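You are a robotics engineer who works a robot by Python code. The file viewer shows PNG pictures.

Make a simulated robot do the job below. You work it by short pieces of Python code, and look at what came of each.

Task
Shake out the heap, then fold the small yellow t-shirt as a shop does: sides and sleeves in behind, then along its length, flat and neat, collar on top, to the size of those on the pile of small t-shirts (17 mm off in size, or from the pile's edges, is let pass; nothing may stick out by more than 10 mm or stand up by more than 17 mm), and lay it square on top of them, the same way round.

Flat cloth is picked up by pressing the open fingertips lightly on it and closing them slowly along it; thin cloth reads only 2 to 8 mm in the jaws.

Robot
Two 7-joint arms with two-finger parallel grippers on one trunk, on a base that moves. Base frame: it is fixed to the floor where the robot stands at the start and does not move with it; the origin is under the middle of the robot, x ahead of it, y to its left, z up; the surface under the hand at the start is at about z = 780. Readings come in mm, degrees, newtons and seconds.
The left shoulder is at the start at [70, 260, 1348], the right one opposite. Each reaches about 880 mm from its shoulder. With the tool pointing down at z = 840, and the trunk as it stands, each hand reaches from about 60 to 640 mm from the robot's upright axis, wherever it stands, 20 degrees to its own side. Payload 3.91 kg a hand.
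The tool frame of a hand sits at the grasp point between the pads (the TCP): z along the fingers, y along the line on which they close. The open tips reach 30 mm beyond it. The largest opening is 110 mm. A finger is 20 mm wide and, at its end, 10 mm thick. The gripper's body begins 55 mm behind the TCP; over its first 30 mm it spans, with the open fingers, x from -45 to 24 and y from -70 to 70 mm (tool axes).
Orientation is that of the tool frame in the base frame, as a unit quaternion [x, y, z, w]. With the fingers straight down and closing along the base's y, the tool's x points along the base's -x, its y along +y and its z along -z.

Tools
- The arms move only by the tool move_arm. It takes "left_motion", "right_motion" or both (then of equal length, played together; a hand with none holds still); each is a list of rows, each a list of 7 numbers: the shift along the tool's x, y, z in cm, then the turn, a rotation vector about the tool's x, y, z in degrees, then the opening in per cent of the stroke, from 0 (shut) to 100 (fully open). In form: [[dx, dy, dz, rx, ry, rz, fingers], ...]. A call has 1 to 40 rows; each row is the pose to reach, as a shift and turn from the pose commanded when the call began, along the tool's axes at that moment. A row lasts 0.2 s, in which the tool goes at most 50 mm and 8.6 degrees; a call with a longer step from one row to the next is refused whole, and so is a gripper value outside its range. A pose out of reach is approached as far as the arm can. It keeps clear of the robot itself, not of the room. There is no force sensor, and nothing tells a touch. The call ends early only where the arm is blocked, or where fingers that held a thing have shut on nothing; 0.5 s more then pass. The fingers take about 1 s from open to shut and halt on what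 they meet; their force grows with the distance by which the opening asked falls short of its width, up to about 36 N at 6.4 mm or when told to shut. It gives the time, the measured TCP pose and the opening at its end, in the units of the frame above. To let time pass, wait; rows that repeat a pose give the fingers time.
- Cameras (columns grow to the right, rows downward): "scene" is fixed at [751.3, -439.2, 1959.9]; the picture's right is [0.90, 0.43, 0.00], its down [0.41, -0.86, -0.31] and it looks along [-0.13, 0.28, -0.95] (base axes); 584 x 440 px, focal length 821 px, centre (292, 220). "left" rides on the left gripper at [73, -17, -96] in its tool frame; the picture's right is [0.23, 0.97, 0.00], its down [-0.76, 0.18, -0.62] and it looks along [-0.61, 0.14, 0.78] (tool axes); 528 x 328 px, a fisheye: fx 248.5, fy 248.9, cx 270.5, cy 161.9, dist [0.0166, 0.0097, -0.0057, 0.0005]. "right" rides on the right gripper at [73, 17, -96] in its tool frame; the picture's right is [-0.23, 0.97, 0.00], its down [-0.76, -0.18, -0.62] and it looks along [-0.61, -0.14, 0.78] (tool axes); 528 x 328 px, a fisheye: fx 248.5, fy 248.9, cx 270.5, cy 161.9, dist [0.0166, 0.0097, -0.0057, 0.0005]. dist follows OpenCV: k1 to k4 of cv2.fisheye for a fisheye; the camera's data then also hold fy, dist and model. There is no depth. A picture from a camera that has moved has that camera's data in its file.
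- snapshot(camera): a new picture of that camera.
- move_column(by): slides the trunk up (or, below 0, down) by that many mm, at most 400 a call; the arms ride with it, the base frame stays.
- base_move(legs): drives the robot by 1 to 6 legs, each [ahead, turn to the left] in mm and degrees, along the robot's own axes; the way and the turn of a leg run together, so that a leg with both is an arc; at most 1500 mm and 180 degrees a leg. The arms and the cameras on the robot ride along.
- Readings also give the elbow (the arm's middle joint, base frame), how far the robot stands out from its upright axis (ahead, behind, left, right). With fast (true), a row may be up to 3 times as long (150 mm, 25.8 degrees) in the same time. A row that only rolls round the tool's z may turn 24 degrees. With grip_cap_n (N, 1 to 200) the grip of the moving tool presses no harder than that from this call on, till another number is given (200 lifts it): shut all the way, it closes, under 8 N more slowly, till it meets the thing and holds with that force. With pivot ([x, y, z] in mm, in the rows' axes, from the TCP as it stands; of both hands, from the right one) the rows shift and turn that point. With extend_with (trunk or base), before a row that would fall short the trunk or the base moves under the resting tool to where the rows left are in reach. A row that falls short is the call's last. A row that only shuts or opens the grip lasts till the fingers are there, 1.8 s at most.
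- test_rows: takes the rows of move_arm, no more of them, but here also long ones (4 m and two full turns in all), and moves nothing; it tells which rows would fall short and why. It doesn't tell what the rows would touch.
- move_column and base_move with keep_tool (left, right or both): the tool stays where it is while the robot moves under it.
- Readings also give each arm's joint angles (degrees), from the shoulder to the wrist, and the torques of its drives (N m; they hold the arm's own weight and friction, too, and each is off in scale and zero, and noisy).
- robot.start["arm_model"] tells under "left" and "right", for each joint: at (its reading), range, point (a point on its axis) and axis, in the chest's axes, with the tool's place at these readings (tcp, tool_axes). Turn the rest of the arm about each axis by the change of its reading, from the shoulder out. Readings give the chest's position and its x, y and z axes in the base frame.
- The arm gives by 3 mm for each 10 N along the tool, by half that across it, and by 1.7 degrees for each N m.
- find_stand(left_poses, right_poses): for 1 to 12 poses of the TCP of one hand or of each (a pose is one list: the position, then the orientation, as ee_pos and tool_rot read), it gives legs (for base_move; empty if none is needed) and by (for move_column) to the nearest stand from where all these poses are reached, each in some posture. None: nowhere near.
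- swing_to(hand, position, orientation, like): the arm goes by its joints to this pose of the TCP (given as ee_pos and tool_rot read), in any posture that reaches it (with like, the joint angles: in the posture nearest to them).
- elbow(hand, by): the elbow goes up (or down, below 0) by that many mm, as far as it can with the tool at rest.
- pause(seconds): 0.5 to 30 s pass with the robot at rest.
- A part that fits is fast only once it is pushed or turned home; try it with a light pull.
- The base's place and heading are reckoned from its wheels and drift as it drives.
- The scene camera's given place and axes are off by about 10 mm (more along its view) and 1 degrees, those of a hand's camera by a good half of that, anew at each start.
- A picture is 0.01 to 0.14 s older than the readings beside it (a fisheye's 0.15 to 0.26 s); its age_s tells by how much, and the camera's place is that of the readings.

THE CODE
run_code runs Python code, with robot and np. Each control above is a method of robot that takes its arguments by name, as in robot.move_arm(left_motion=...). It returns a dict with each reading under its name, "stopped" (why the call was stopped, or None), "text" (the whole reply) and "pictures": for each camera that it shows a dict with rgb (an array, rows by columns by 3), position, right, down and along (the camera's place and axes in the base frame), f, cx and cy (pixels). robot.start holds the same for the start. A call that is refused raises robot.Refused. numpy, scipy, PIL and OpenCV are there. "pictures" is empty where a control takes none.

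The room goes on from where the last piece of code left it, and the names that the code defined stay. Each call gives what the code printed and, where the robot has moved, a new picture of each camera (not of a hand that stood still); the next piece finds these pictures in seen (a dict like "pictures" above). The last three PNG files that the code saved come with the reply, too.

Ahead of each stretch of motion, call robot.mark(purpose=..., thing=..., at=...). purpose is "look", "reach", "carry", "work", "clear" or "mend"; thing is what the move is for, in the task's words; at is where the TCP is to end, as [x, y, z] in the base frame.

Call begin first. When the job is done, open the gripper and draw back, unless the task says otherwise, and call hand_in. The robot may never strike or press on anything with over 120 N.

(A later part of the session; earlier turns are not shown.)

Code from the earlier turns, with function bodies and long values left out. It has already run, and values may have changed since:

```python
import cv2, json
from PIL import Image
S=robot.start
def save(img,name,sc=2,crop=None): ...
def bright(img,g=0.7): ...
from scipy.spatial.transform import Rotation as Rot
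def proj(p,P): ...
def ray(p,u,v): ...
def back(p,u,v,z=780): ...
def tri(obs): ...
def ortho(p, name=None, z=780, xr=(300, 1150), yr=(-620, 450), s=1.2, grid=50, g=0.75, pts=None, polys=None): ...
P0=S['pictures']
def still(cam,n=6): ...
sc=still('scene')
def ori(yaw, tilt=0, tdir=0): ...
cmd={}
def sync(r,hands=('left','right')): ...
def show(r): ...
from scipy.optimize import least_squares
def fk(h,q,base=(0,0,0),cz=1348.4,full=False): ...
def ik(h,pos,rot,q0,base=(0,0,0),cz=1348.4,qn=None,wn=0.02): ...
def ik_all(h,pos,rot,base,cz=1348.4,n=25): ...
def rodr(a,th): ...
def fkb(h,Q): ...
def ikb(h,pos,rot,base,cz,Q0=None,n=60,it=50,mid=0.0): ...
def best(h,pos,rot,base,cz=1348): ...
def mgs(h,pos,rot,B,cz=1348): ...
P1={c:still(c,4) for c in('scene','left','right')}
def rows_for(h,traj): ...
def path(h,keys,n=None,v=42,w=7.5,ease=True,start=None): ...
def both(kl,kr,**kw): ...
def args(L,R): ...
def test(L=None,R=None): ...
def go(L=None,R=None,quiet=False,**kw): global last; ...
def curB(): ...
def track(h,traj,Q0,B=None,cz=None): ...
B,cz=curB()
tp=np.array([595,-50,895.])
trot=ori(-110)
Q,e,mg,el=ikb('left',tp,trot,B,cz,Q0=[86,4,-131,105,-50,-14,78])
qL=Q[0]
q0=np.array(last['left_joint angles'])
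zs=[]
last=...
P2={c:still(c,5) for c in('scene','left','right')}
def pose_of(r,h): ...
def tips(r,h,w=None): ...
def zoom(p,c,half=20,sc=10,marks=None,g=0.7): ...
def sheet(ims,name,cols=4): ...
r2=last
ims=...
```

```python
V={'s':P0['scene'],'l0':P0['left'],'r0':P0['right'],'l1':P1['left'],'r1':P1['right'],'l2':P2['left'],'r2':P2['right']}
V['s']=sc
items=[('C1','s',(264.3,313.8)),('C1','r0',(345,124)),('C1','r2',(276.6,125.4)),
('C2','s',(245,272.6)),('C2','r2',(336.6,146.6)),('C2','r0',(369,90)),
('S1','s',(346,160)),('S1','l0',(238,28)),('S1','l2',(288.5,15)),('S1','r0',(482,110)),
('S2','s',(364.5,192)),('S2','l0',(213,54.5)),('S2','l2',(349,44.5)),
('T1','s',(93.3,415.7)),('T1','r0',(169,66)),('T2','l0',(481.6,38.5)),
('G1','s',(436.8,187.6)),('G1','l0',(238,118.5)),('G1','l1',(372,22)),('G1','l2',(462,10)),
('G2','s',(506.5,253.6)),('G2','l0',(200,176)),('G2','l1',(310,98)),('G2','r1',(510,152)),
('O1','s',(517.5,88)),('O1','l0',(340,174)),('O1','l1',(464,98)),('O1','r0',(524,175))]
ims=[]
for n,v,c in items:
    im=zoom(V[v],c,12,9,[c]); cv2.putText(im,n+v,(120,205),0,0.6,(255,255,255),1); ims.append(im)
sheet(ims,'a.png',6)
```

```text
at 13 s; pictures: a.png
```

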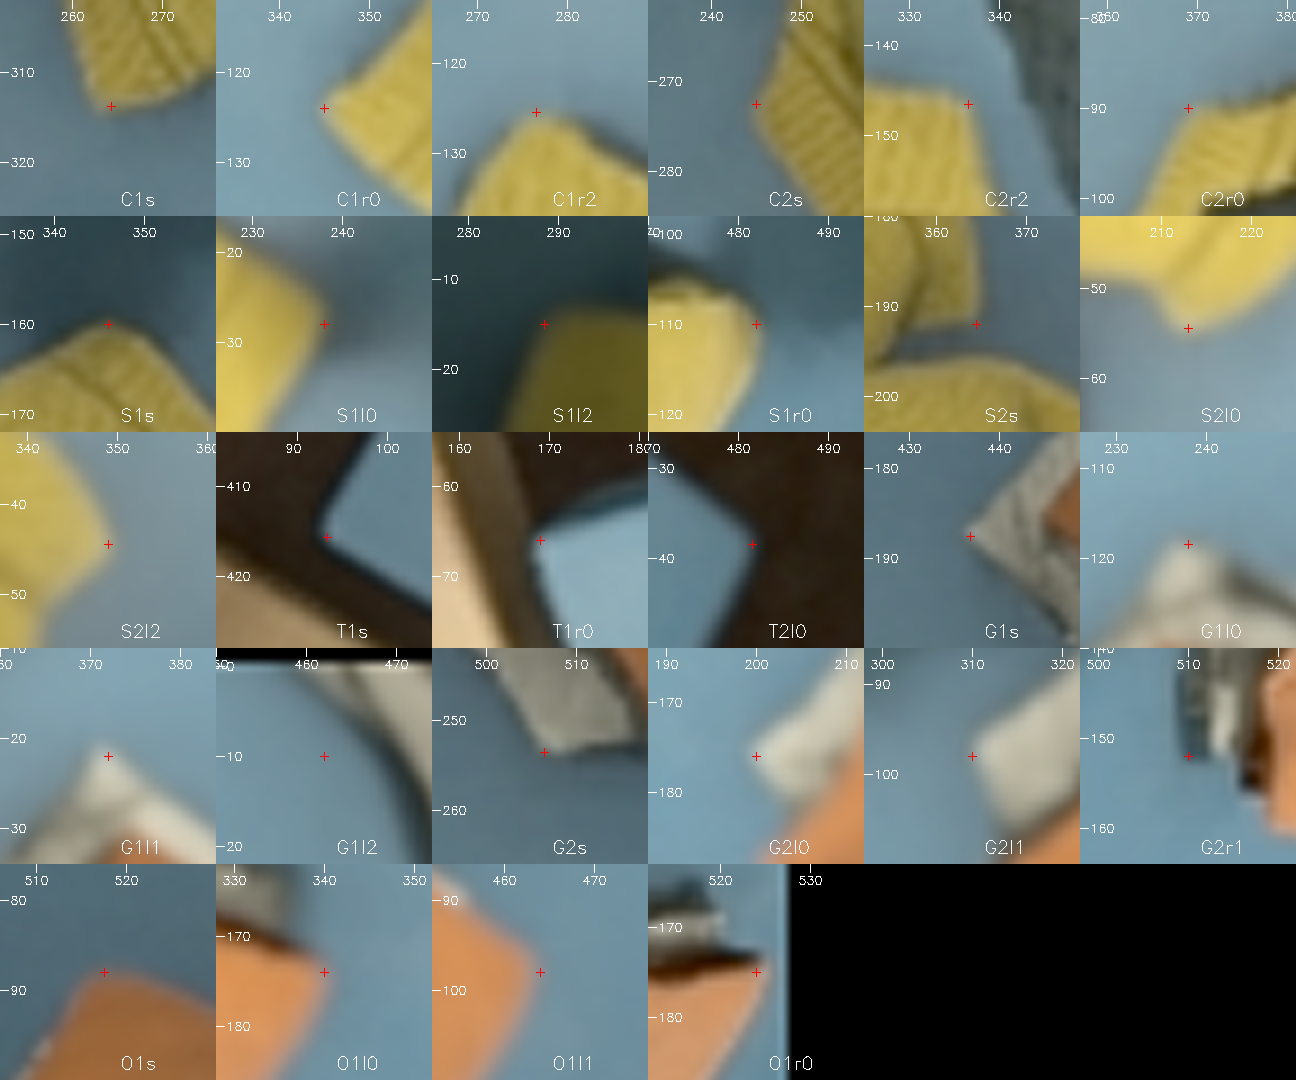

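```python
from scipy.ndimage import map_coordinates, gaussian_filter
pobs=[('C1','s',(263,314)),('C1','r0',(344.6,123.6)),('C1','r2',(277,125.4)),
('C2','s',(244.6,273)),('C2','r2',(336.8,145.5)),('C2','r0',(369,90)),
('S1','s',(346,159.6)),('S1','l0',(238.3,27.5)),('S1','l2',(289,13.6)),
('S2','s',(364.7,191.7)),('S2','l0',(213,54.8)),('S2','l2',(349.7,44.3)),
('G1','s',(436.5,187.6)),('G1','l0',(238,118)),('G1','l1',(371.5,20.6)),
('G2','s',(506.5,253.7)),('G2','l0',(199.6,175.8)),('G2','l1',(310,96.6)),('G2','r1',(513.5,152)),
('O1','s',(516.8,87.5)),('O1','l0',(340.6,173.5)),('O1','l1',(464.4,97)),('O1','r0',(525.5,173.7))]
fobs=[('l',110,[(181,90.5),(179,120),(367,131.5),(354.5,156)]),('r',110,[(180,137.5),(191.5,161),(370.5,100.7),(370,130)]),('r',71.5,[(208.8,130.5),(219.5,156),(337,105.7),(339,135)])]
def corr(p,c,od=None):
    A=np.array([p['right'],p['down'],p['along']]).T
    U,_,Vt=np.linalg.svd(A); A=U@Vt
    pos=p['position']+A@c[:3]; A=A@Rot.from_rotvec(np.radians(c[3:6])).as_matrix()
    if od is not None:
        Rz=Rot.from_euler('z',od[2],degrees=True).as_matrix(); o=np.array([600,-100,0]); pos=Rz@(pos-o)+o+[od[0],od[1],0]; A=Rz@A
    q=dict(p); q.update(position=pos,right=A[:,0],down=A[:,1],along=A[:,2]); return q
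def toolcam(h):
    out=[]
    p=P2[h]; t,R=pose_of(r2,h); q=dict(p)
    q.update(position=R.inv().apply(p['position']-t),right=R.inv().apply(p['right']),down=R.inv().apply(p['down']),along=R.inv().apply(p['along'])); return q
TC={'l':toolcam('left'),'r':toolcam('right')}
names=sorted(set(o[0] for o in pobs))
def unpack(x):
    return {'s':x[0:6],'l':x[6:12],'r':x[12:18]},x[18:21],x[21:27],{n:x[27+3*i:30+3*i] for i,n in enumerate(names)}
def cam_of(v,C,od): return corr(V[v],C[v[0]],od if v.endswith('0') else None)
def tcorners(T):
    a=np.radians(T[4]); ex=np.array([np.cos(a),np.sin(a),0]); ey=np.array([-np.sin(a),np.cos(a),0]); o=np.array([T[0],T[1],T[5]])
    return [o,o+ey*T[3],o+ey*T[3]+ex*T[2],o+ex*T[2]]
eobs=[]
def res(x):
    C,od,T,X=unpack(x); r=[]
    cams={v:cam_of(v,C,od) for v in V}
    for n,v,uv in pobs: r+=list((proj(cams[v],X[n])-uv)/0.6)
    for h,w,uvs in fobs:
        t=np.array([[xx,s*w/2,30] for s in(-1,1) for xx in(10,-10)])
        r+=list(((proj(corr(TC[h],C[h]),t)-uvs)/0.8).ravel())
    K=tcorners(T)
    for v,k,uv in (('s',0,(92.6,415.7)),('r0',0,(168.3,66)),('l0',1,(482,38.5))): r+=list((proj(cams[v],K[k])-uv)/0.6)
    for v,k,uvs in eobs:
        a,b=K[k],K[(k+1)%4]; n=np.cross(a-cams[v]['position'],b-cams[v]['position']); n/=np.linalg.norm(n)
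        r+=[ray(cams[v],*uv)@n*cams[v]['f']/0.7 for uv in uvs]
    r+=list(C['s']/[7,7,14,.7,.7,.7])+list(C['l']/[4,4,6,.45,.45,.45])+list(C['r']/[4,4,6,.45,.45,.45])+list(od/[6,6,0.7])+[(T[5]-780)/8,(T[2]-610)/100]
    return np.array(r)
x=np.r_[np.zeros(21),[460,-497,610,882,-2.3,780],np.concatenate([tri([(V[v],*uv) for n2,v,uv in pobs if n2==n])[0] for n in names])]
s=least_squares(res,x,loss='soft_l1'); x=s.x
def find_edges():
    C,od,T,X=unpack(x); K=tcorners(T); out=[]
    for v in V:
        p=cam_of(v,C,od); im=p['rgb'].astype(float); H,W=im.shape[:2]
        for k in range(4):
            a,b=K[k],K[(k+1)%4]; ctr=np.mean(K,0); pts=[]
            if k==2: continue
            for t in np.linspace(.04,.96,14):
                P=a+(b-a)*t; u=proj(p,P); d=proj(p,P+(b-a)*.005)-u
                if not(10<u[0]<W-10 and 8<u[1]<H-8): continue
                n=np.array([-d[1],d[0]])/np.linalg.norm(d)
                if (proj(p,P+(ctr-P)*.02)-u)@n>0: n=-n
                ss=np.arange(-5,5.01,.25); prof=np.stack([map_coordinates(im[...,c],[u[1]+ss*n[1],u[0]+ss*n[0]],order=3) for c in range(3)],1)
                ins=prof[:4].mean(0)
                if not(ins[2]>ins[0]*1.25 and ins[2]>85): continue
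                g=-np.gradient(gaussian_filter(prof[:,2],1.5)); i=np.argmax(g)
                if g[i]<4 or i<6 or i>34: continue
                pts.append(u+n*ss[i])
            if pts: out.append((v,k,pts))
    return out
for it in range(2):
    eobs=find_edges(); s=least_squares(res,x,loss='soft_l1'); x=s.x
C,od,T,X=unpack(x)
print([(v,k,len(p)) for v,k,p in eobs])
print({k:np.round(v,2) for k,v in C.items()},np.round(od,2),np.round(T,1)); print({k:np.round(v,1) for k,v in X.items()})
print(np.round(s.fun[:2*len(pobs)+30],1)); print(np.sqrt(np.mean(s.fun**2)))
cov=np.linalg.inv(s.jac.T@s.jac); print('sd z',np.sqrt(cov[26,26]))
def fix(p,name): return corr(p,C[name[0]])
ortho(fix(sc,'s'),'s.png',z=788,xr=(500,780),yr=(-320,60),s=3,grid=20)
ortho(fix(P2['left'],'l'),'l.png',z=788,xr=(500,780),yr=(-320,60),s=3,grid=20)
ortho(fix(P2['right'],'r'),'r.png',z=788,xr=(500,780),yr=(-320,60),s=3,grid=20);
```

```text
[('s', 0, 9), ('s', 1, 2), ('s', 3, 1), ('l0', 0, 2), ('l0', 1, 9), ('l0', 3, 6), ('r0', 0, 9), ('r0', 1, 2), ('r0', 3, 10), ('l1', 1, 9), ('l1', 3, 6), ('r1', 3, 11), ('l2', 0, 3), ('l2', 3, 1), ('r2', 0, 3)]
{'s': array([-2.91,  0.77,  1.47, -0.79, -0.38, -0.85]), 'l': array([-1.71,  1.39,  4.51,  0.07,  0.09, -0.5 ]), 'r': array([-1.65, -3.88,  6.8 ,  0.07,  0.24, -0.77])} [-2.82  0.74  0.23] [ 461.2 -498.2  610.   880.3   -1.9  776.7]
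{'C1': array([ 609.5, -262.5,  780.6]), 'C2': array([ 557.9, -221.6,  779.6]), 'G1': array([756.3,  28.1, 780.6]), 'G2': array([889.5, -24.4, 791.6]), 'O1': array([800.7, 218.7, 814.3]), 'S1': array([613.5,   3.3, 789.9]), 'S2': array([662.2, -26.1, 779.3])}
[ -0.2  -0.7   0.8   0.6  -0.2  -0.9  -0.1   1.1  -0.    0.2   0.6  -0.4
  -1.7  -0.3  -0.1  -1.9   1.9  -0.3   0.8  -0.1  -0.6  -0.4  -0.1  -0.1
  -0.   -0.2  -0.2  -0.2  -0.1   0.3  -0.   -0.2  -1.1   1.1   0.6   0.3
  -1.4 -27.1   0.    0.2   0.9   0.5  -0.5  -0.9   0.    0.4  -0.4  -0.3
   0.1   1.7  -0.1  -0.3  -1.1   1.1  -0.4  -1.9   1.2   1.1  -0.7  -0.7
  -0.2   1.2   0.3  -1.5   1.1   0.9  -1.3  -0.5  -0.7   1.3  -0.9  -0.2
  -1.1  -0.1   0.3  -0.1]
2.1313127523889515
sd z 1.0815007162483687
at 13 s; pictures: s.png, l.png, r.png
```

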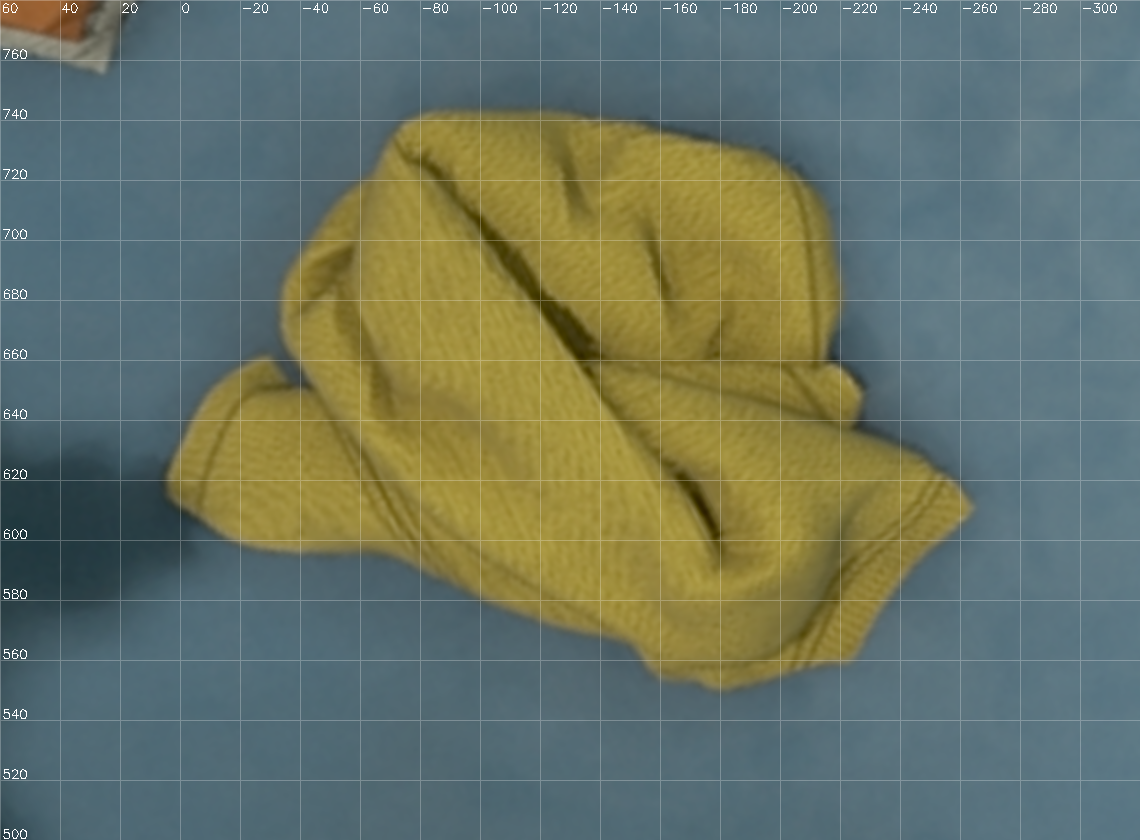

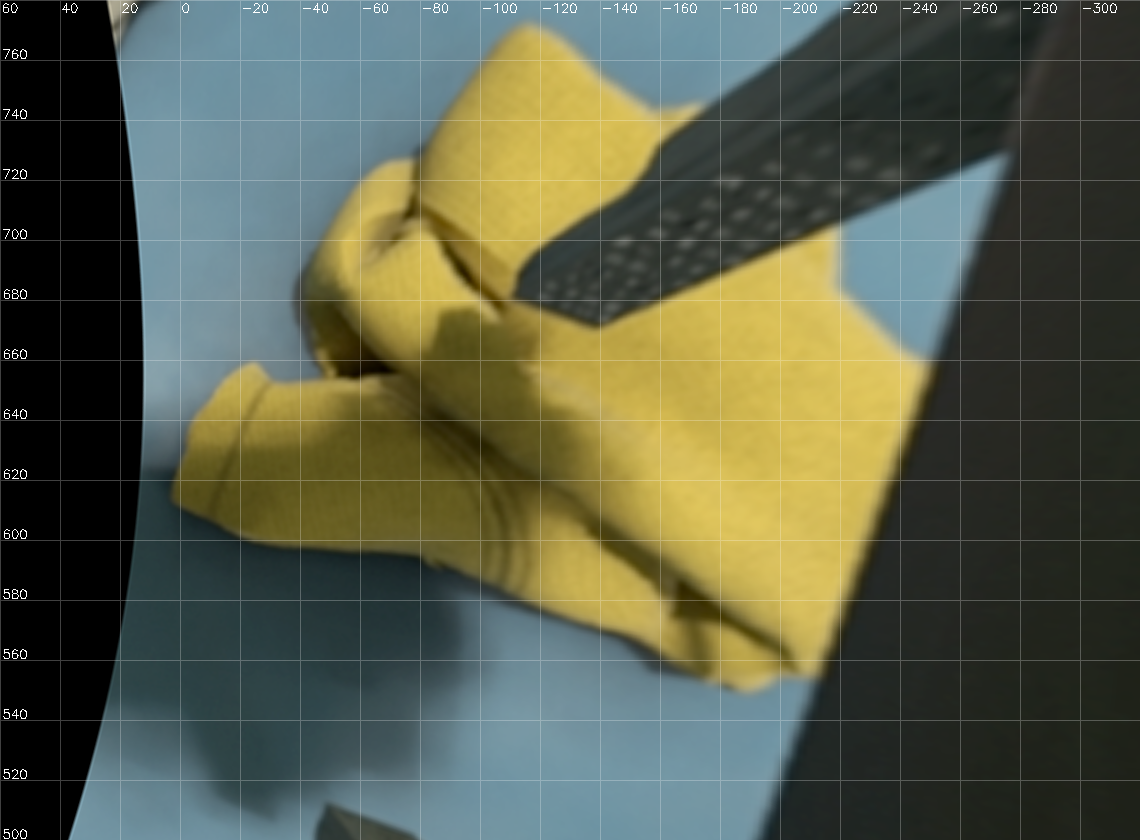

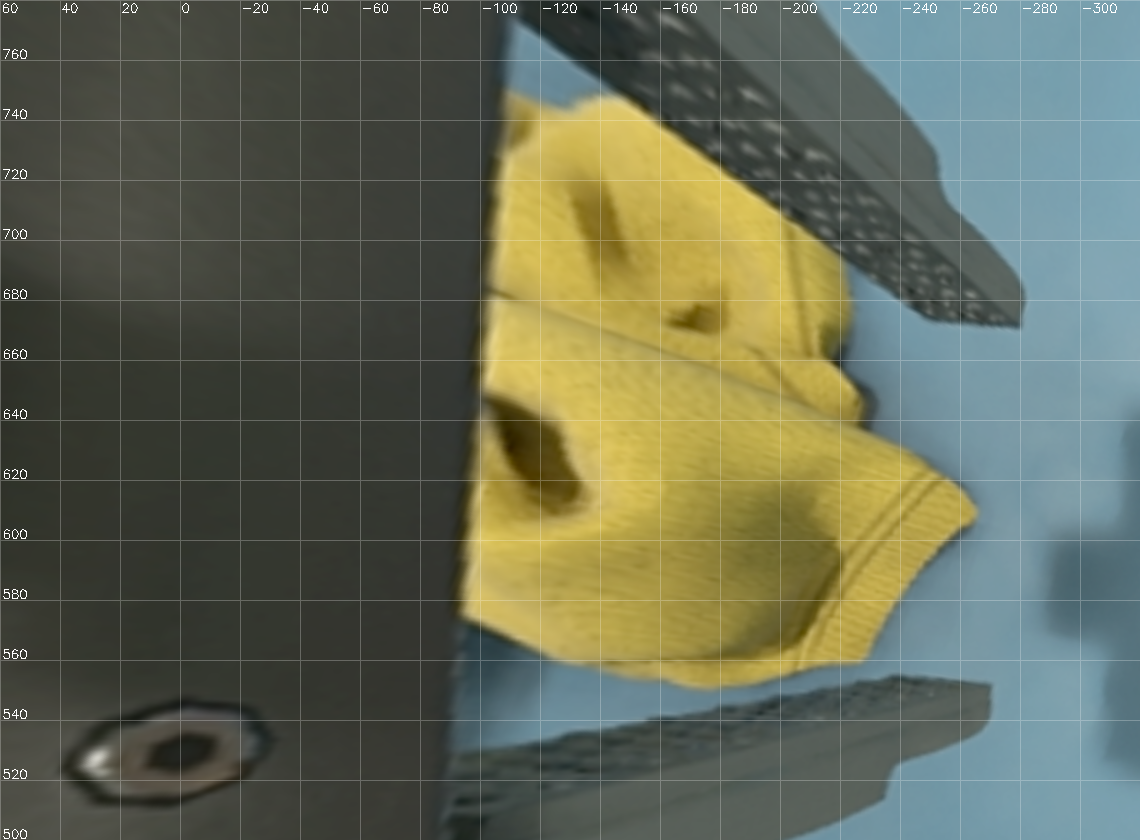

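```python
pobs=[o for o in pobs if o[:2]!=('G2','r1')]
s=least_squares(res,x,loss='soft_l1'); x=s.x; C,od,T,X=unpack(x); print(np.round(T,1),{k:np.round(v,2) for k,v in C.items()})
L,R=both([((605,-64,860),ori(-97),44),((605,-66,814),ori(-97),44)],[((606,-255,862),ori(128),44),((607,-248,835),ori(130),42),((607,-248,809),ori(130),42)],v=30)
t=test(L,R)
if 'fall short' not in t['text']:
    robot.mark(purpose='reach',thing='left shoulder and collar of the small yellow t-shirt',at=[605,-66,814])
    go(L,R)
```

```text
[ 461.  -497.8  610.   879.7   -2.   776.8] {'s': array([-2.86,  1.79,  1.98, -0.74, -0.38, -0.78]), 'l': array([-1.68,  1.43,  4.65,  0.1 ,  0.06, -0.47]), 'r': array([-1.78, -3.84,  6.76,  0.08,  0.27, -0.68])}
every row is in reach
t 15.9 stopped None base [192.5, -139.3, -0.8] chest [192.4, -139.6, 1349.7]
left [604.7, -66.5, 817.9] err [-0.3 -0.5  3.9] 0.7 w 44.2 j [74.4, 4.0, -127.7, 91.0, -51.2, -16.8, 80.2] elb [629.0, 117.0, 1229.0]
right [606.6, -247.1, 813.6] err [-0.4  0.9  4.6] 0.6 w 42.4 j [73.0, 8.3, -125.6, 91.3, -51.7, -17.9, 41.2] elb [617.0, -436.0, 1222.0]
>> ["left joints allow a turn about the tool's z of: [260.0, -110.0]", "right joints allow a turn about the tool's z of: [150.0, -220.0]"]
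at 16 s; pictures: scene, right, left
```

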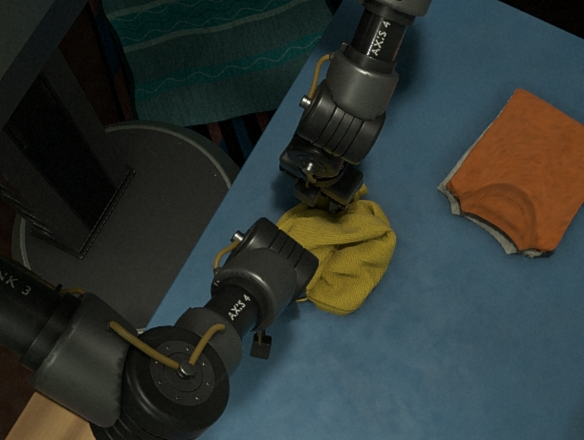

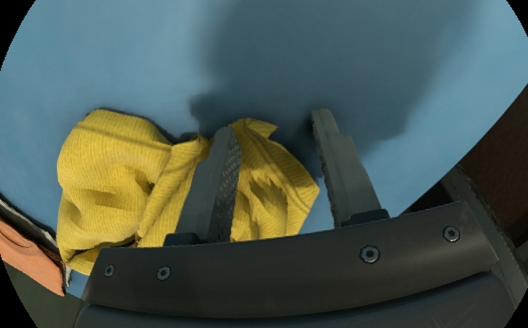

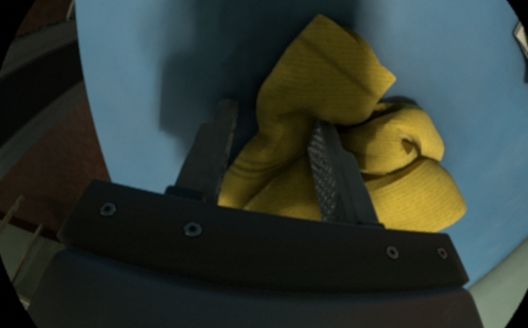

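```python
def close_rows(h,dz=0,n=5,w1=0,shift=(0,0,0)):
    p,rr,w=cmd[h]; out=[]
    for i in range(1,n+1):
        ww=w+(w1-w)*i/n
        if ww<12: ww=w1
        out.append((p+np.array(shift)*i/n+[0,0,dz*min(1,2*i/n)],rr,ww))
    return out+[out[-1]]
robot.mark(purpose='reach',thing='left shoulder and collar of the small yellow t-shirt',at=[605,-66,816])
go(close_rows('left',2),close_rows('right',2));
```

```text
t 23.0 stopped None base [192.5, -139.3, -0.8] chest [194.3, -139.6, 1349.3]
left [605.8, -66.3, 817.7] err [ 0.8 -0.3  1.7] 0.6 w 7.3 j [74.4, 4.3, -127.6, 91.2, -51.2, -16.7, 80.3] elb [629.0, 118.0, 1229.0]
right [607.2, -246.4, 813.9] err [0.2 1.6 2.9] 0.5 w 3.3 j [73.0, 8.3, -125.4, 91.4, -52.0, -17.5, 41.3] elb [617.0, -436.0, 1222.0]
>> ["left joints allow a turn about the tool's z of: [260.0, -110.0]", "right joints allow a turn about the tool's z of: [150.0, -220.0]"]
at 23 s; pictures: scene, right, left
```

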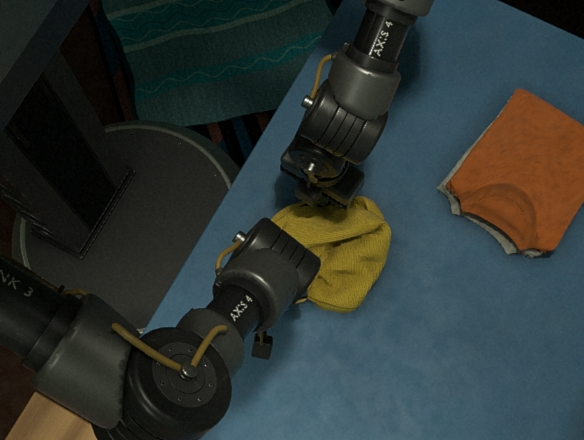

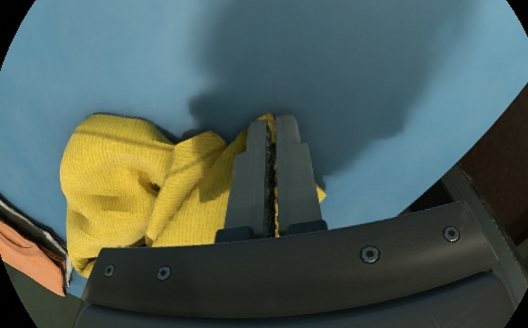

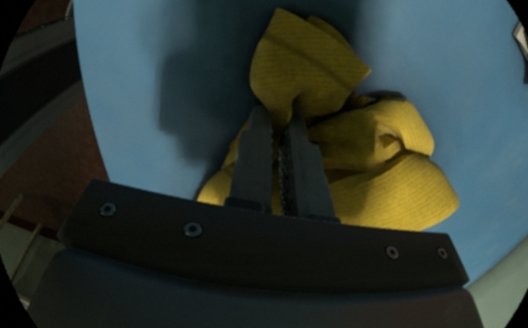

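```python
L,R=both([((620,-68,900),ori(-92,5),0),((665,-72,1050),ori(-90,22),0),((740,-75,1200),ori(-90,38),0),((780,-75,1300),ori(-90,45),0)],
         [((620,-250,900),ori(112,5),0),((665,-256,1050),ori(92,22),0),((740,-262,1200),ori(90,38),0),((780,-262,1300),ori(90,45),0)],v=38)
t=test(L,R)
if 'fall short' not in t['text']:
    robot.mark(purpose='work',thing='lift the small yellow t-shirt to shake it out',at=[780,-75,1300])
    go(L,R)
```

```text
every row is in reach
t 26.9 stopped None base [192.5, -139.3, -0.8] chest [195.6, -139.6, 1348.4]
left [780.8, -74.1, 1300.4] err [0.8 0.9 0.4] 0.2 w 4.2 j [130.7, 7.6, -114.0, 110.4, -68.6, -12.3, 102.0] elb [564.0, 137.0, 1586.0]
right [780.5, -260.8, 1299.9] err [ 0.5  1.2 -0.1] 0.3 w 3.1 j [128.1, 15.6, -110.9, 114.0, -70.8, -15.3, 96.2] elb [560.0, -479.0, 1569.0]
>> ["left joints allow a turn about the tool's z of: [280.0, -70.0]", "right joints allow a turn about the tool's z of: [70.0, -270.0]"]
at 27 s; pictures: scene, right, left
```

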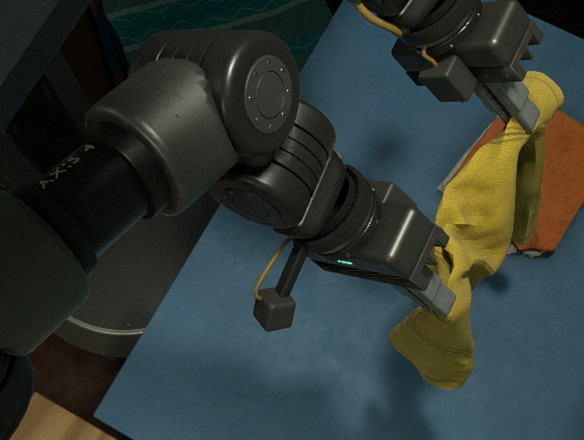

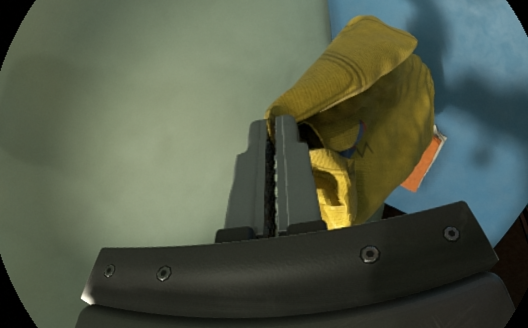

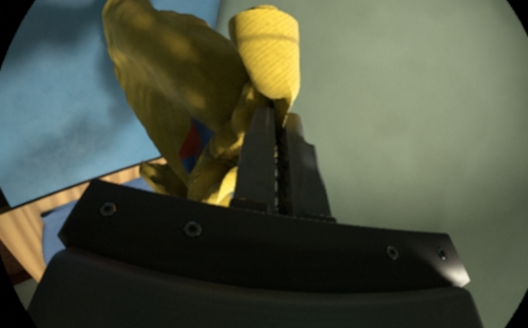

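```python
def grab(n=3): return {c:fix(still(c,n),c) for c in('scene','left','right')}
P3=grab()
def persp(p,target,name=None,fov=70,size=900,up=(0,0,1),g=0.6,pts=None):
    d=np.array(target,float)-p['position']; d/=np.linalg.norm(d); rt=np.cross(d,up); rt/=np.linalg.norm(rt); dn=np.cross(d,rt)
    f=size/2/np.tan(np.radians(fov/2)); u,v=np.meshgrid(np.arange(size)-size/2,np.arange(size)-size/2)
    D=d+u[...,None]/f*rt+v[...,None]/f*dn
    uv=proj(p,p['position']+100*D).astype(np.float32)
    im=cv2.remap(bright(p['rgb'],g),uv[...,0],uv[...,1],cv2.INTER_CUBIC)
    if name: Image.fromarray(im).save(name)
    return dict(position=p['position'],right=rt,down=dn,along=d,f=f,cx=size/2,cy=size/2,rgb=im)
save(bright(P3['scene']['rgb'],0.6),'s.png',3.2,(350,40,584,410))
persp(P3['left'],(790,-170,1130),'l.png',fov=70);persp(P3['right'],(790,-200,1130),'r.png',fov=70);
```

```text
at 28 s; pictures: s.png, l.png, r.png
```

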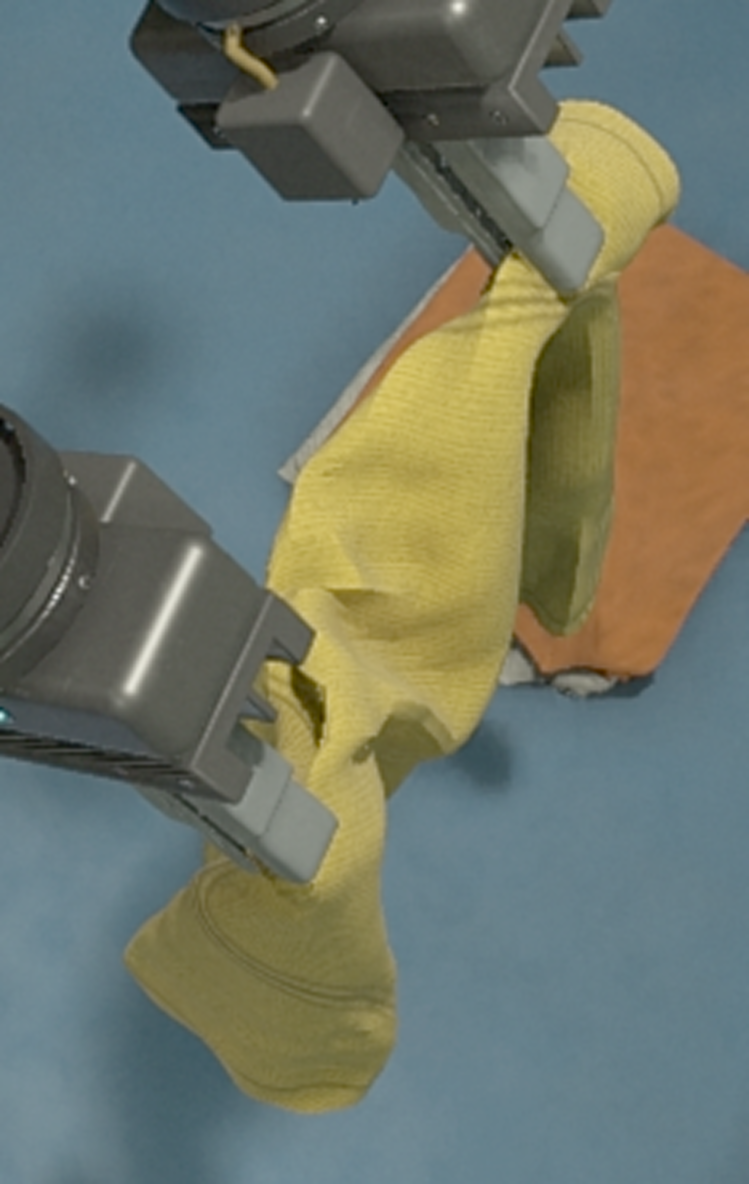

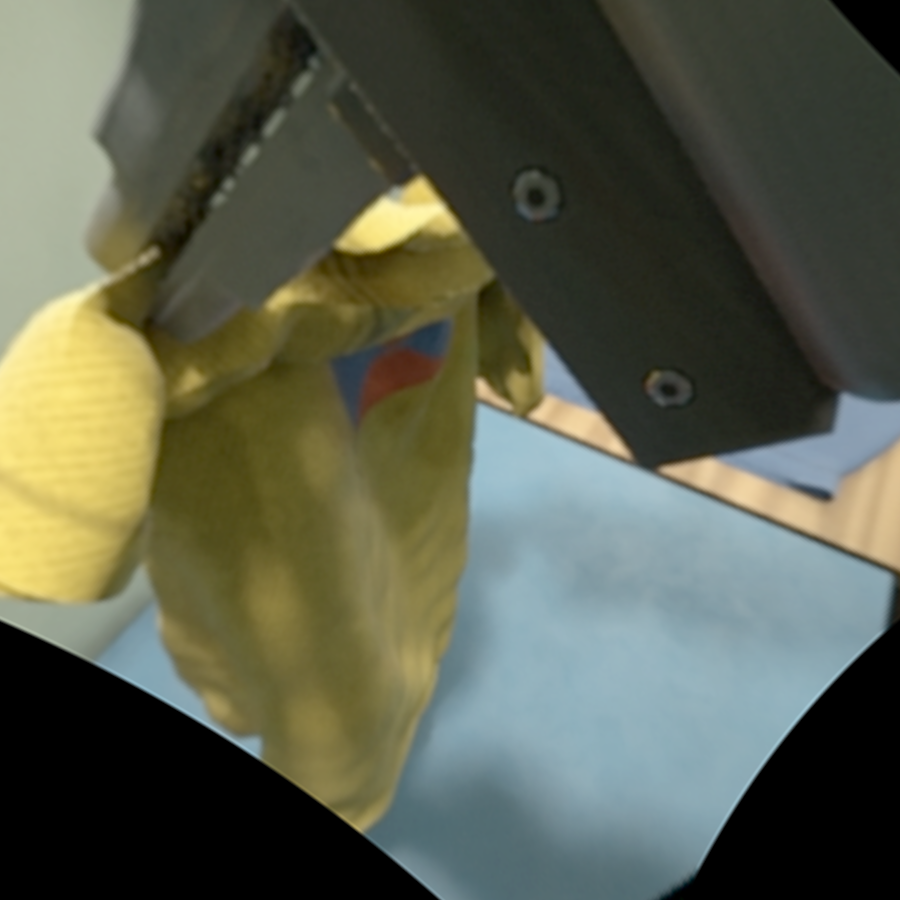

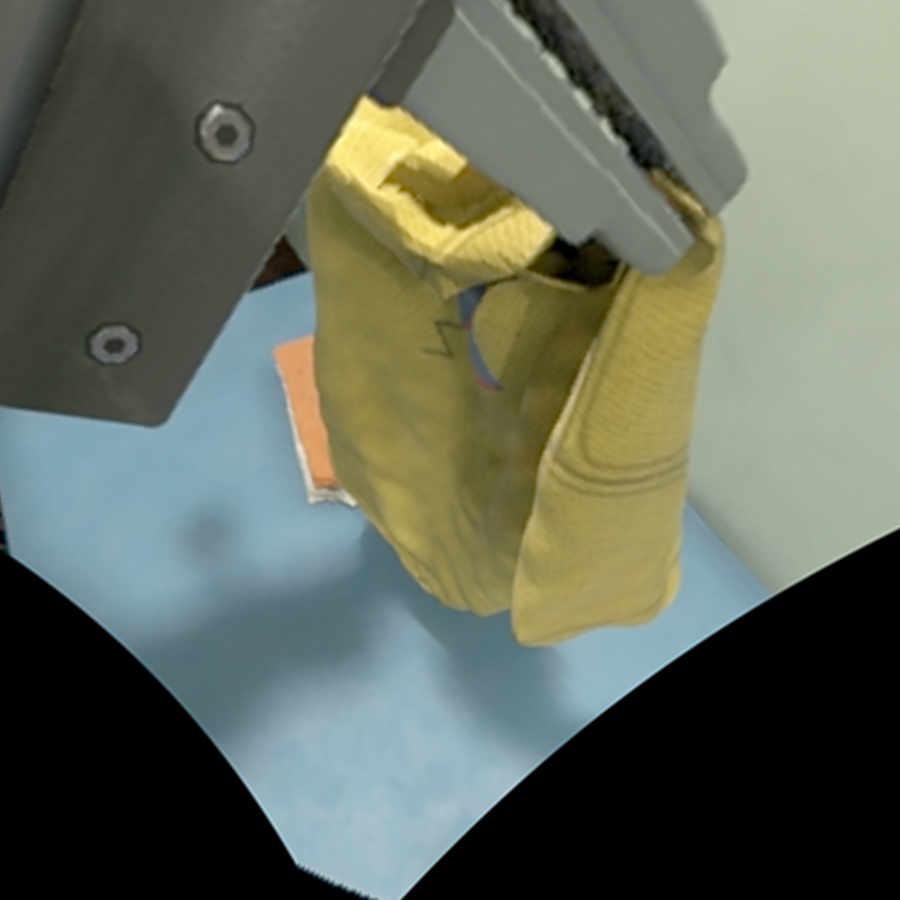

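```python
vl=persp(P3['left'],(790,-170,1130));vr=persp(P3['right'],(790,-200,1130))
S3=P3['scene']
print('right sleeve tip',tri([(vr,522,642),(S3,350+125/3.2,40+960/3.2),(vl,527,412)]))
print('right seam top',tri([(vr,545,462),(S3,350+200/3.2,40+868/3.2)]))
print('left hem',tri([(vl,245,737),(S3,350+560/3.2,40+633/3.2)]))
for x0 in (760,800,840): 
    for v,u in((vl,(370,830)),(vr,(490,615))):
        d=ray(v,*u); print(x0,np.round(v['position']+d*(x0-v['position'][0])/d[0]))
print(tri([(vl,370,830),(vr,490,615)]))
```

```text
right sleeve tip (array([ 784.79239107, -268.44928838, 1064.74615695]), [array([-2.5,  2.2]), array([5.2, 1. ]), array([6.9, 1. ])])
right seam top (array([ 782.67298634, -262.6464692 , 1205.12883075]), [array([1. , 0.6]), array([-0. , -0.4])])
left hem (array([879.51884647, -47.54697286, 927.67654902]), [array([-13.2,  -1.1]), array([-6.4,  0.7])])
760 [ 760.  -38. 1015.]
760 [ 760. -274. 1148.]
800 [800. -59. 784.]
800 [ 800. -228.  990.]
840 [840. -80. 553.]
840 [ 840. -183.  832.]
(array([879.71760804, -89.8670099 , 531.11299231]), [array([-22.8, -24.3]), array([-25.5,  10.7])])
at 28 s; pictures: none, as the robot has not moved
```

```python
def pair(x,z,tl,yl,yr,w=0): return (np.array([x,yl,z],float),ori(-90,tl),w),(np.array([x,yr,z],float),ori(90,tl),w)
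seq=[(790,1320,48,-80,-274),(800,1345,52,-84,-287),(810,1290,42,-84,-288),(795,1360,56,-84,-288),(815,1285,42,-84,-288),(795,1360,56,-84,-288),(815,1290,44,-84,-288),(820,1300,48,-84,-288),(820,1300,48,-84,-288)]
L=[pair(*q)[0] for q in seq];R=[pair(*q)[1] for q in seq]
t=test(L,R)
if 'fall short' not in t['text']:
    robot.mark(purpose='work',thing='shake out the small yellow t-shirt',at=[820,-84,1300])
    go(L,R,fast=True)
```

```text
every row is in reach
t 31.4 stopped None base [192.5, -139.3, -0.8] chest [194.8, -139.7, 1348.7]
left [819.5, -84.9, 1300.5] err [-0.5 -0.9  0.5] 0.1 w 4.2 j [127.8, 5.7, -115.4, 102.3, -66.8, -15.5, 96.3] elb [577.0, 125.0, 1571.0]
right [819.0, -286.7, 1300.9] err [-1.   1.3  0.9] 0.2 w 3.1 j [125.4, 19.1, -112.3, 108.8, -67.8, -19.7, 87.4] elb [566.0, -502.0, 1552.0]
>> ["left joints allow a turn about the tool's z of: [280.0, -80.0]", "right joints allow a turn about the tool's z of: [80.0, -270.0]"]
at 31 s; pictures: scene, right, left
```

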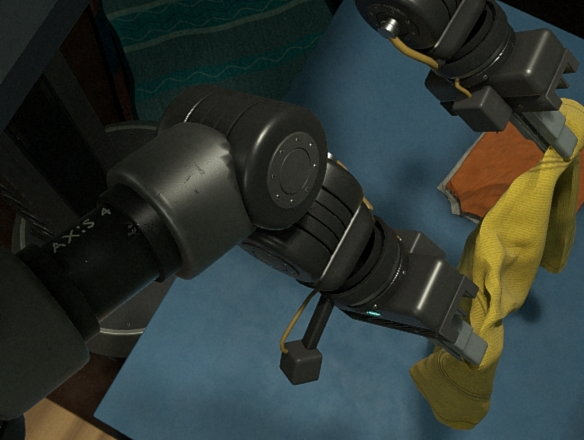

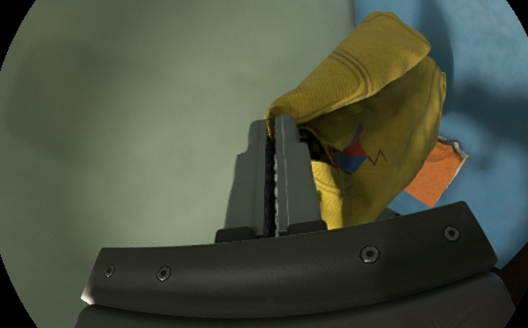

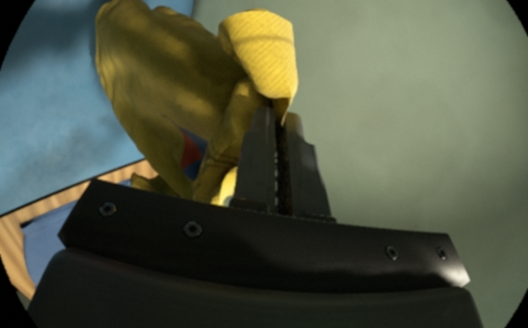

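```python
P4=grab()
save(bright(P4['scene']['rgb'],0.6),'s.png',3.2,(380,80,584,440))
vl=persp(P4['left'],(830,-180,1130),'l.png',fov=70);vr=persp(P4['right'],(830,-220,1130),'r.png',fov=70);
```

```text
at 34 s; pictures: s.png, l.png, r.png
```

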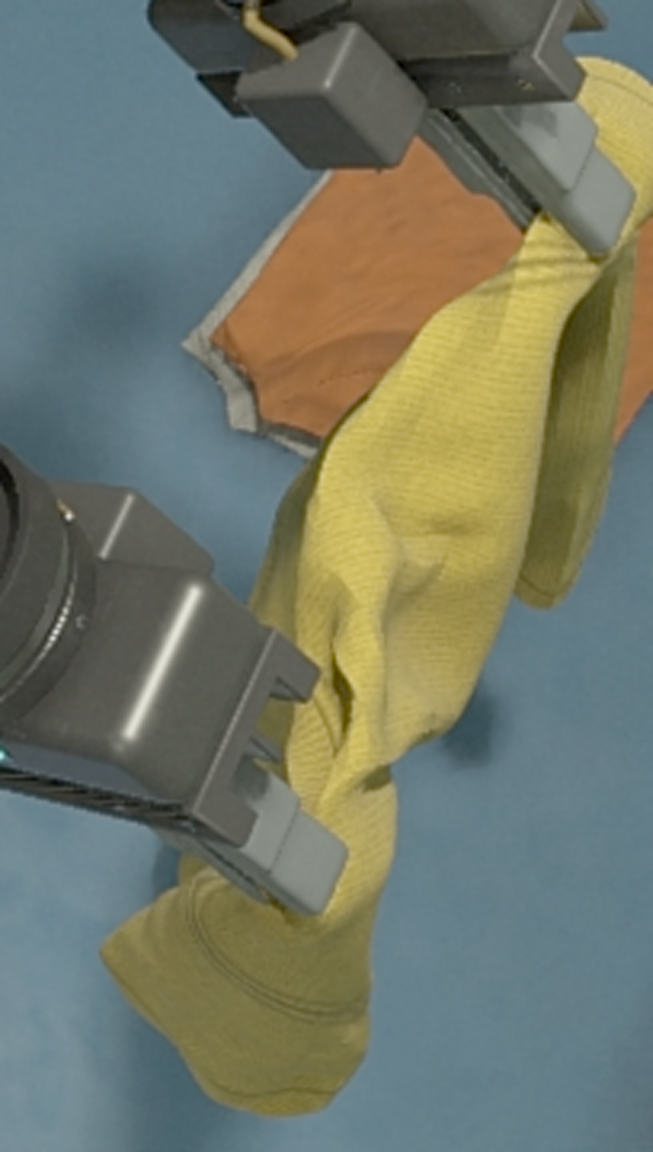

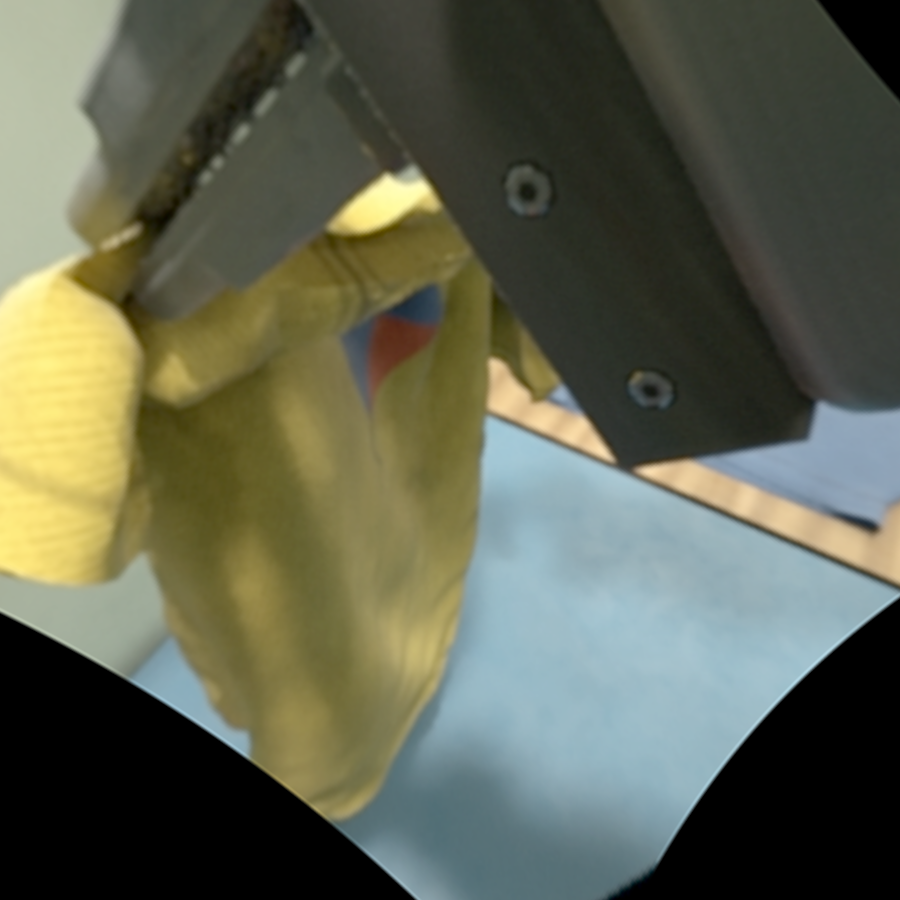

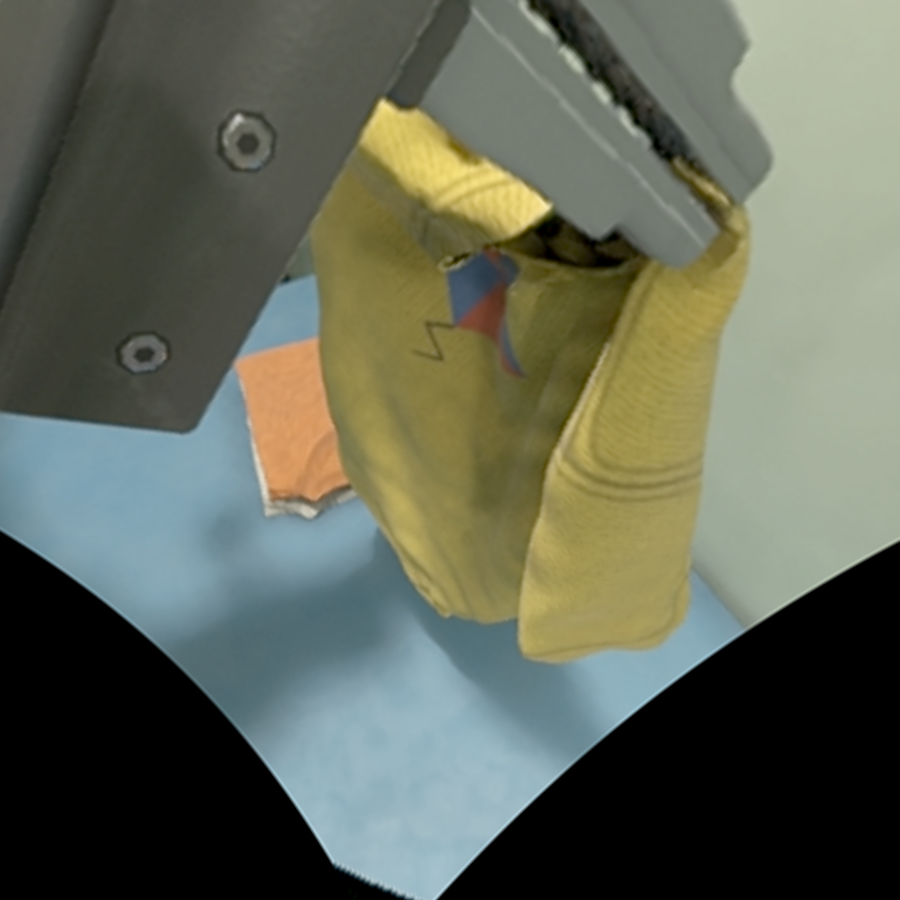

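```python
seq=[(880,1260,52,-105,-309),(870,1190,52,-112,-316),(740,1040,42,-108,-312),(640,930,32,-80,-284),(560,850,26,-45,-249),(540,824,24,-32,-236)]
L,R=both([pair(*q)[0] for q in seq],[pair(*q)[1] for q in seq],v=36)
t=test(L,R); print(len(L))
if 'fall short' not in t['text']:
    robot.mark(purpose='work',thing='lay the small yellow t-shirt face down on the table',at=[540,-32,824])
    go(L,R)
```

```text
every row is in reach
22
t 38.6 stopped None base [192.5, -139.3, -0.8] chest [195.3, -140.5, 1347.7]
left [540.1, -33.3, 824.6] err [ 0.1 -1.3  0.6] 0.2 w 4.2 j [67.3, 1.1, -133.3, 111.4, -70.4, -58.3, 119.7] elb [610.0, 99.0, 1182.0]
right [539.0, -236.3, 825.0] err [-1.  -0.3  1. ] 0.1 w 3.1 j [67.1, -1.0, -132.1, 109.7, -70.6, -57.3, 118.0] elb [602.0, -376.0, 1182.0]
>> ["left joints allow a turn about the tool's z of: [300.0, -60.0]", "right joints allow a turn about the tool's z of: [60.0, -300.0]"]
at 39 s; pictures: scene, right, left
```

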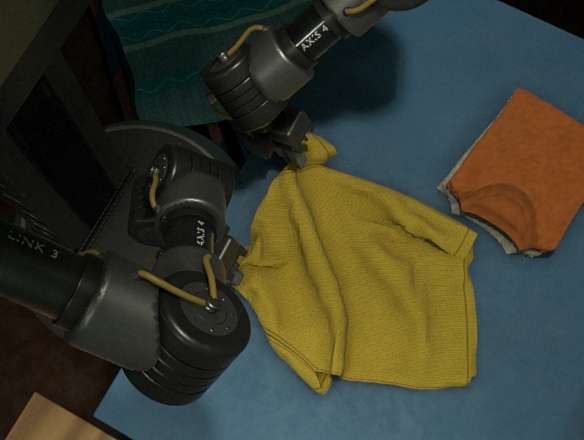

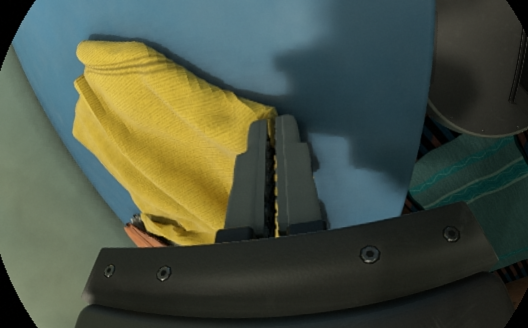

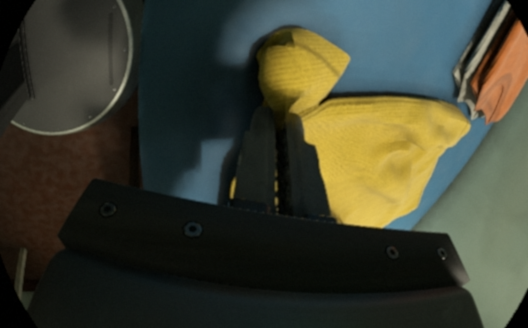

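```python
P5=grab()
kw=dict(z=783,xr=(460,1000),yr=(-480,120),s=2,grid=20)
ortho(P5['scene'],'s.png',**kw);ortho(P5['right'],'r.png',**kw);ortho(P5['left'],'l.png',**kw);
```

```text
at 39 s; pictures: s.png, r.png, l.png
```

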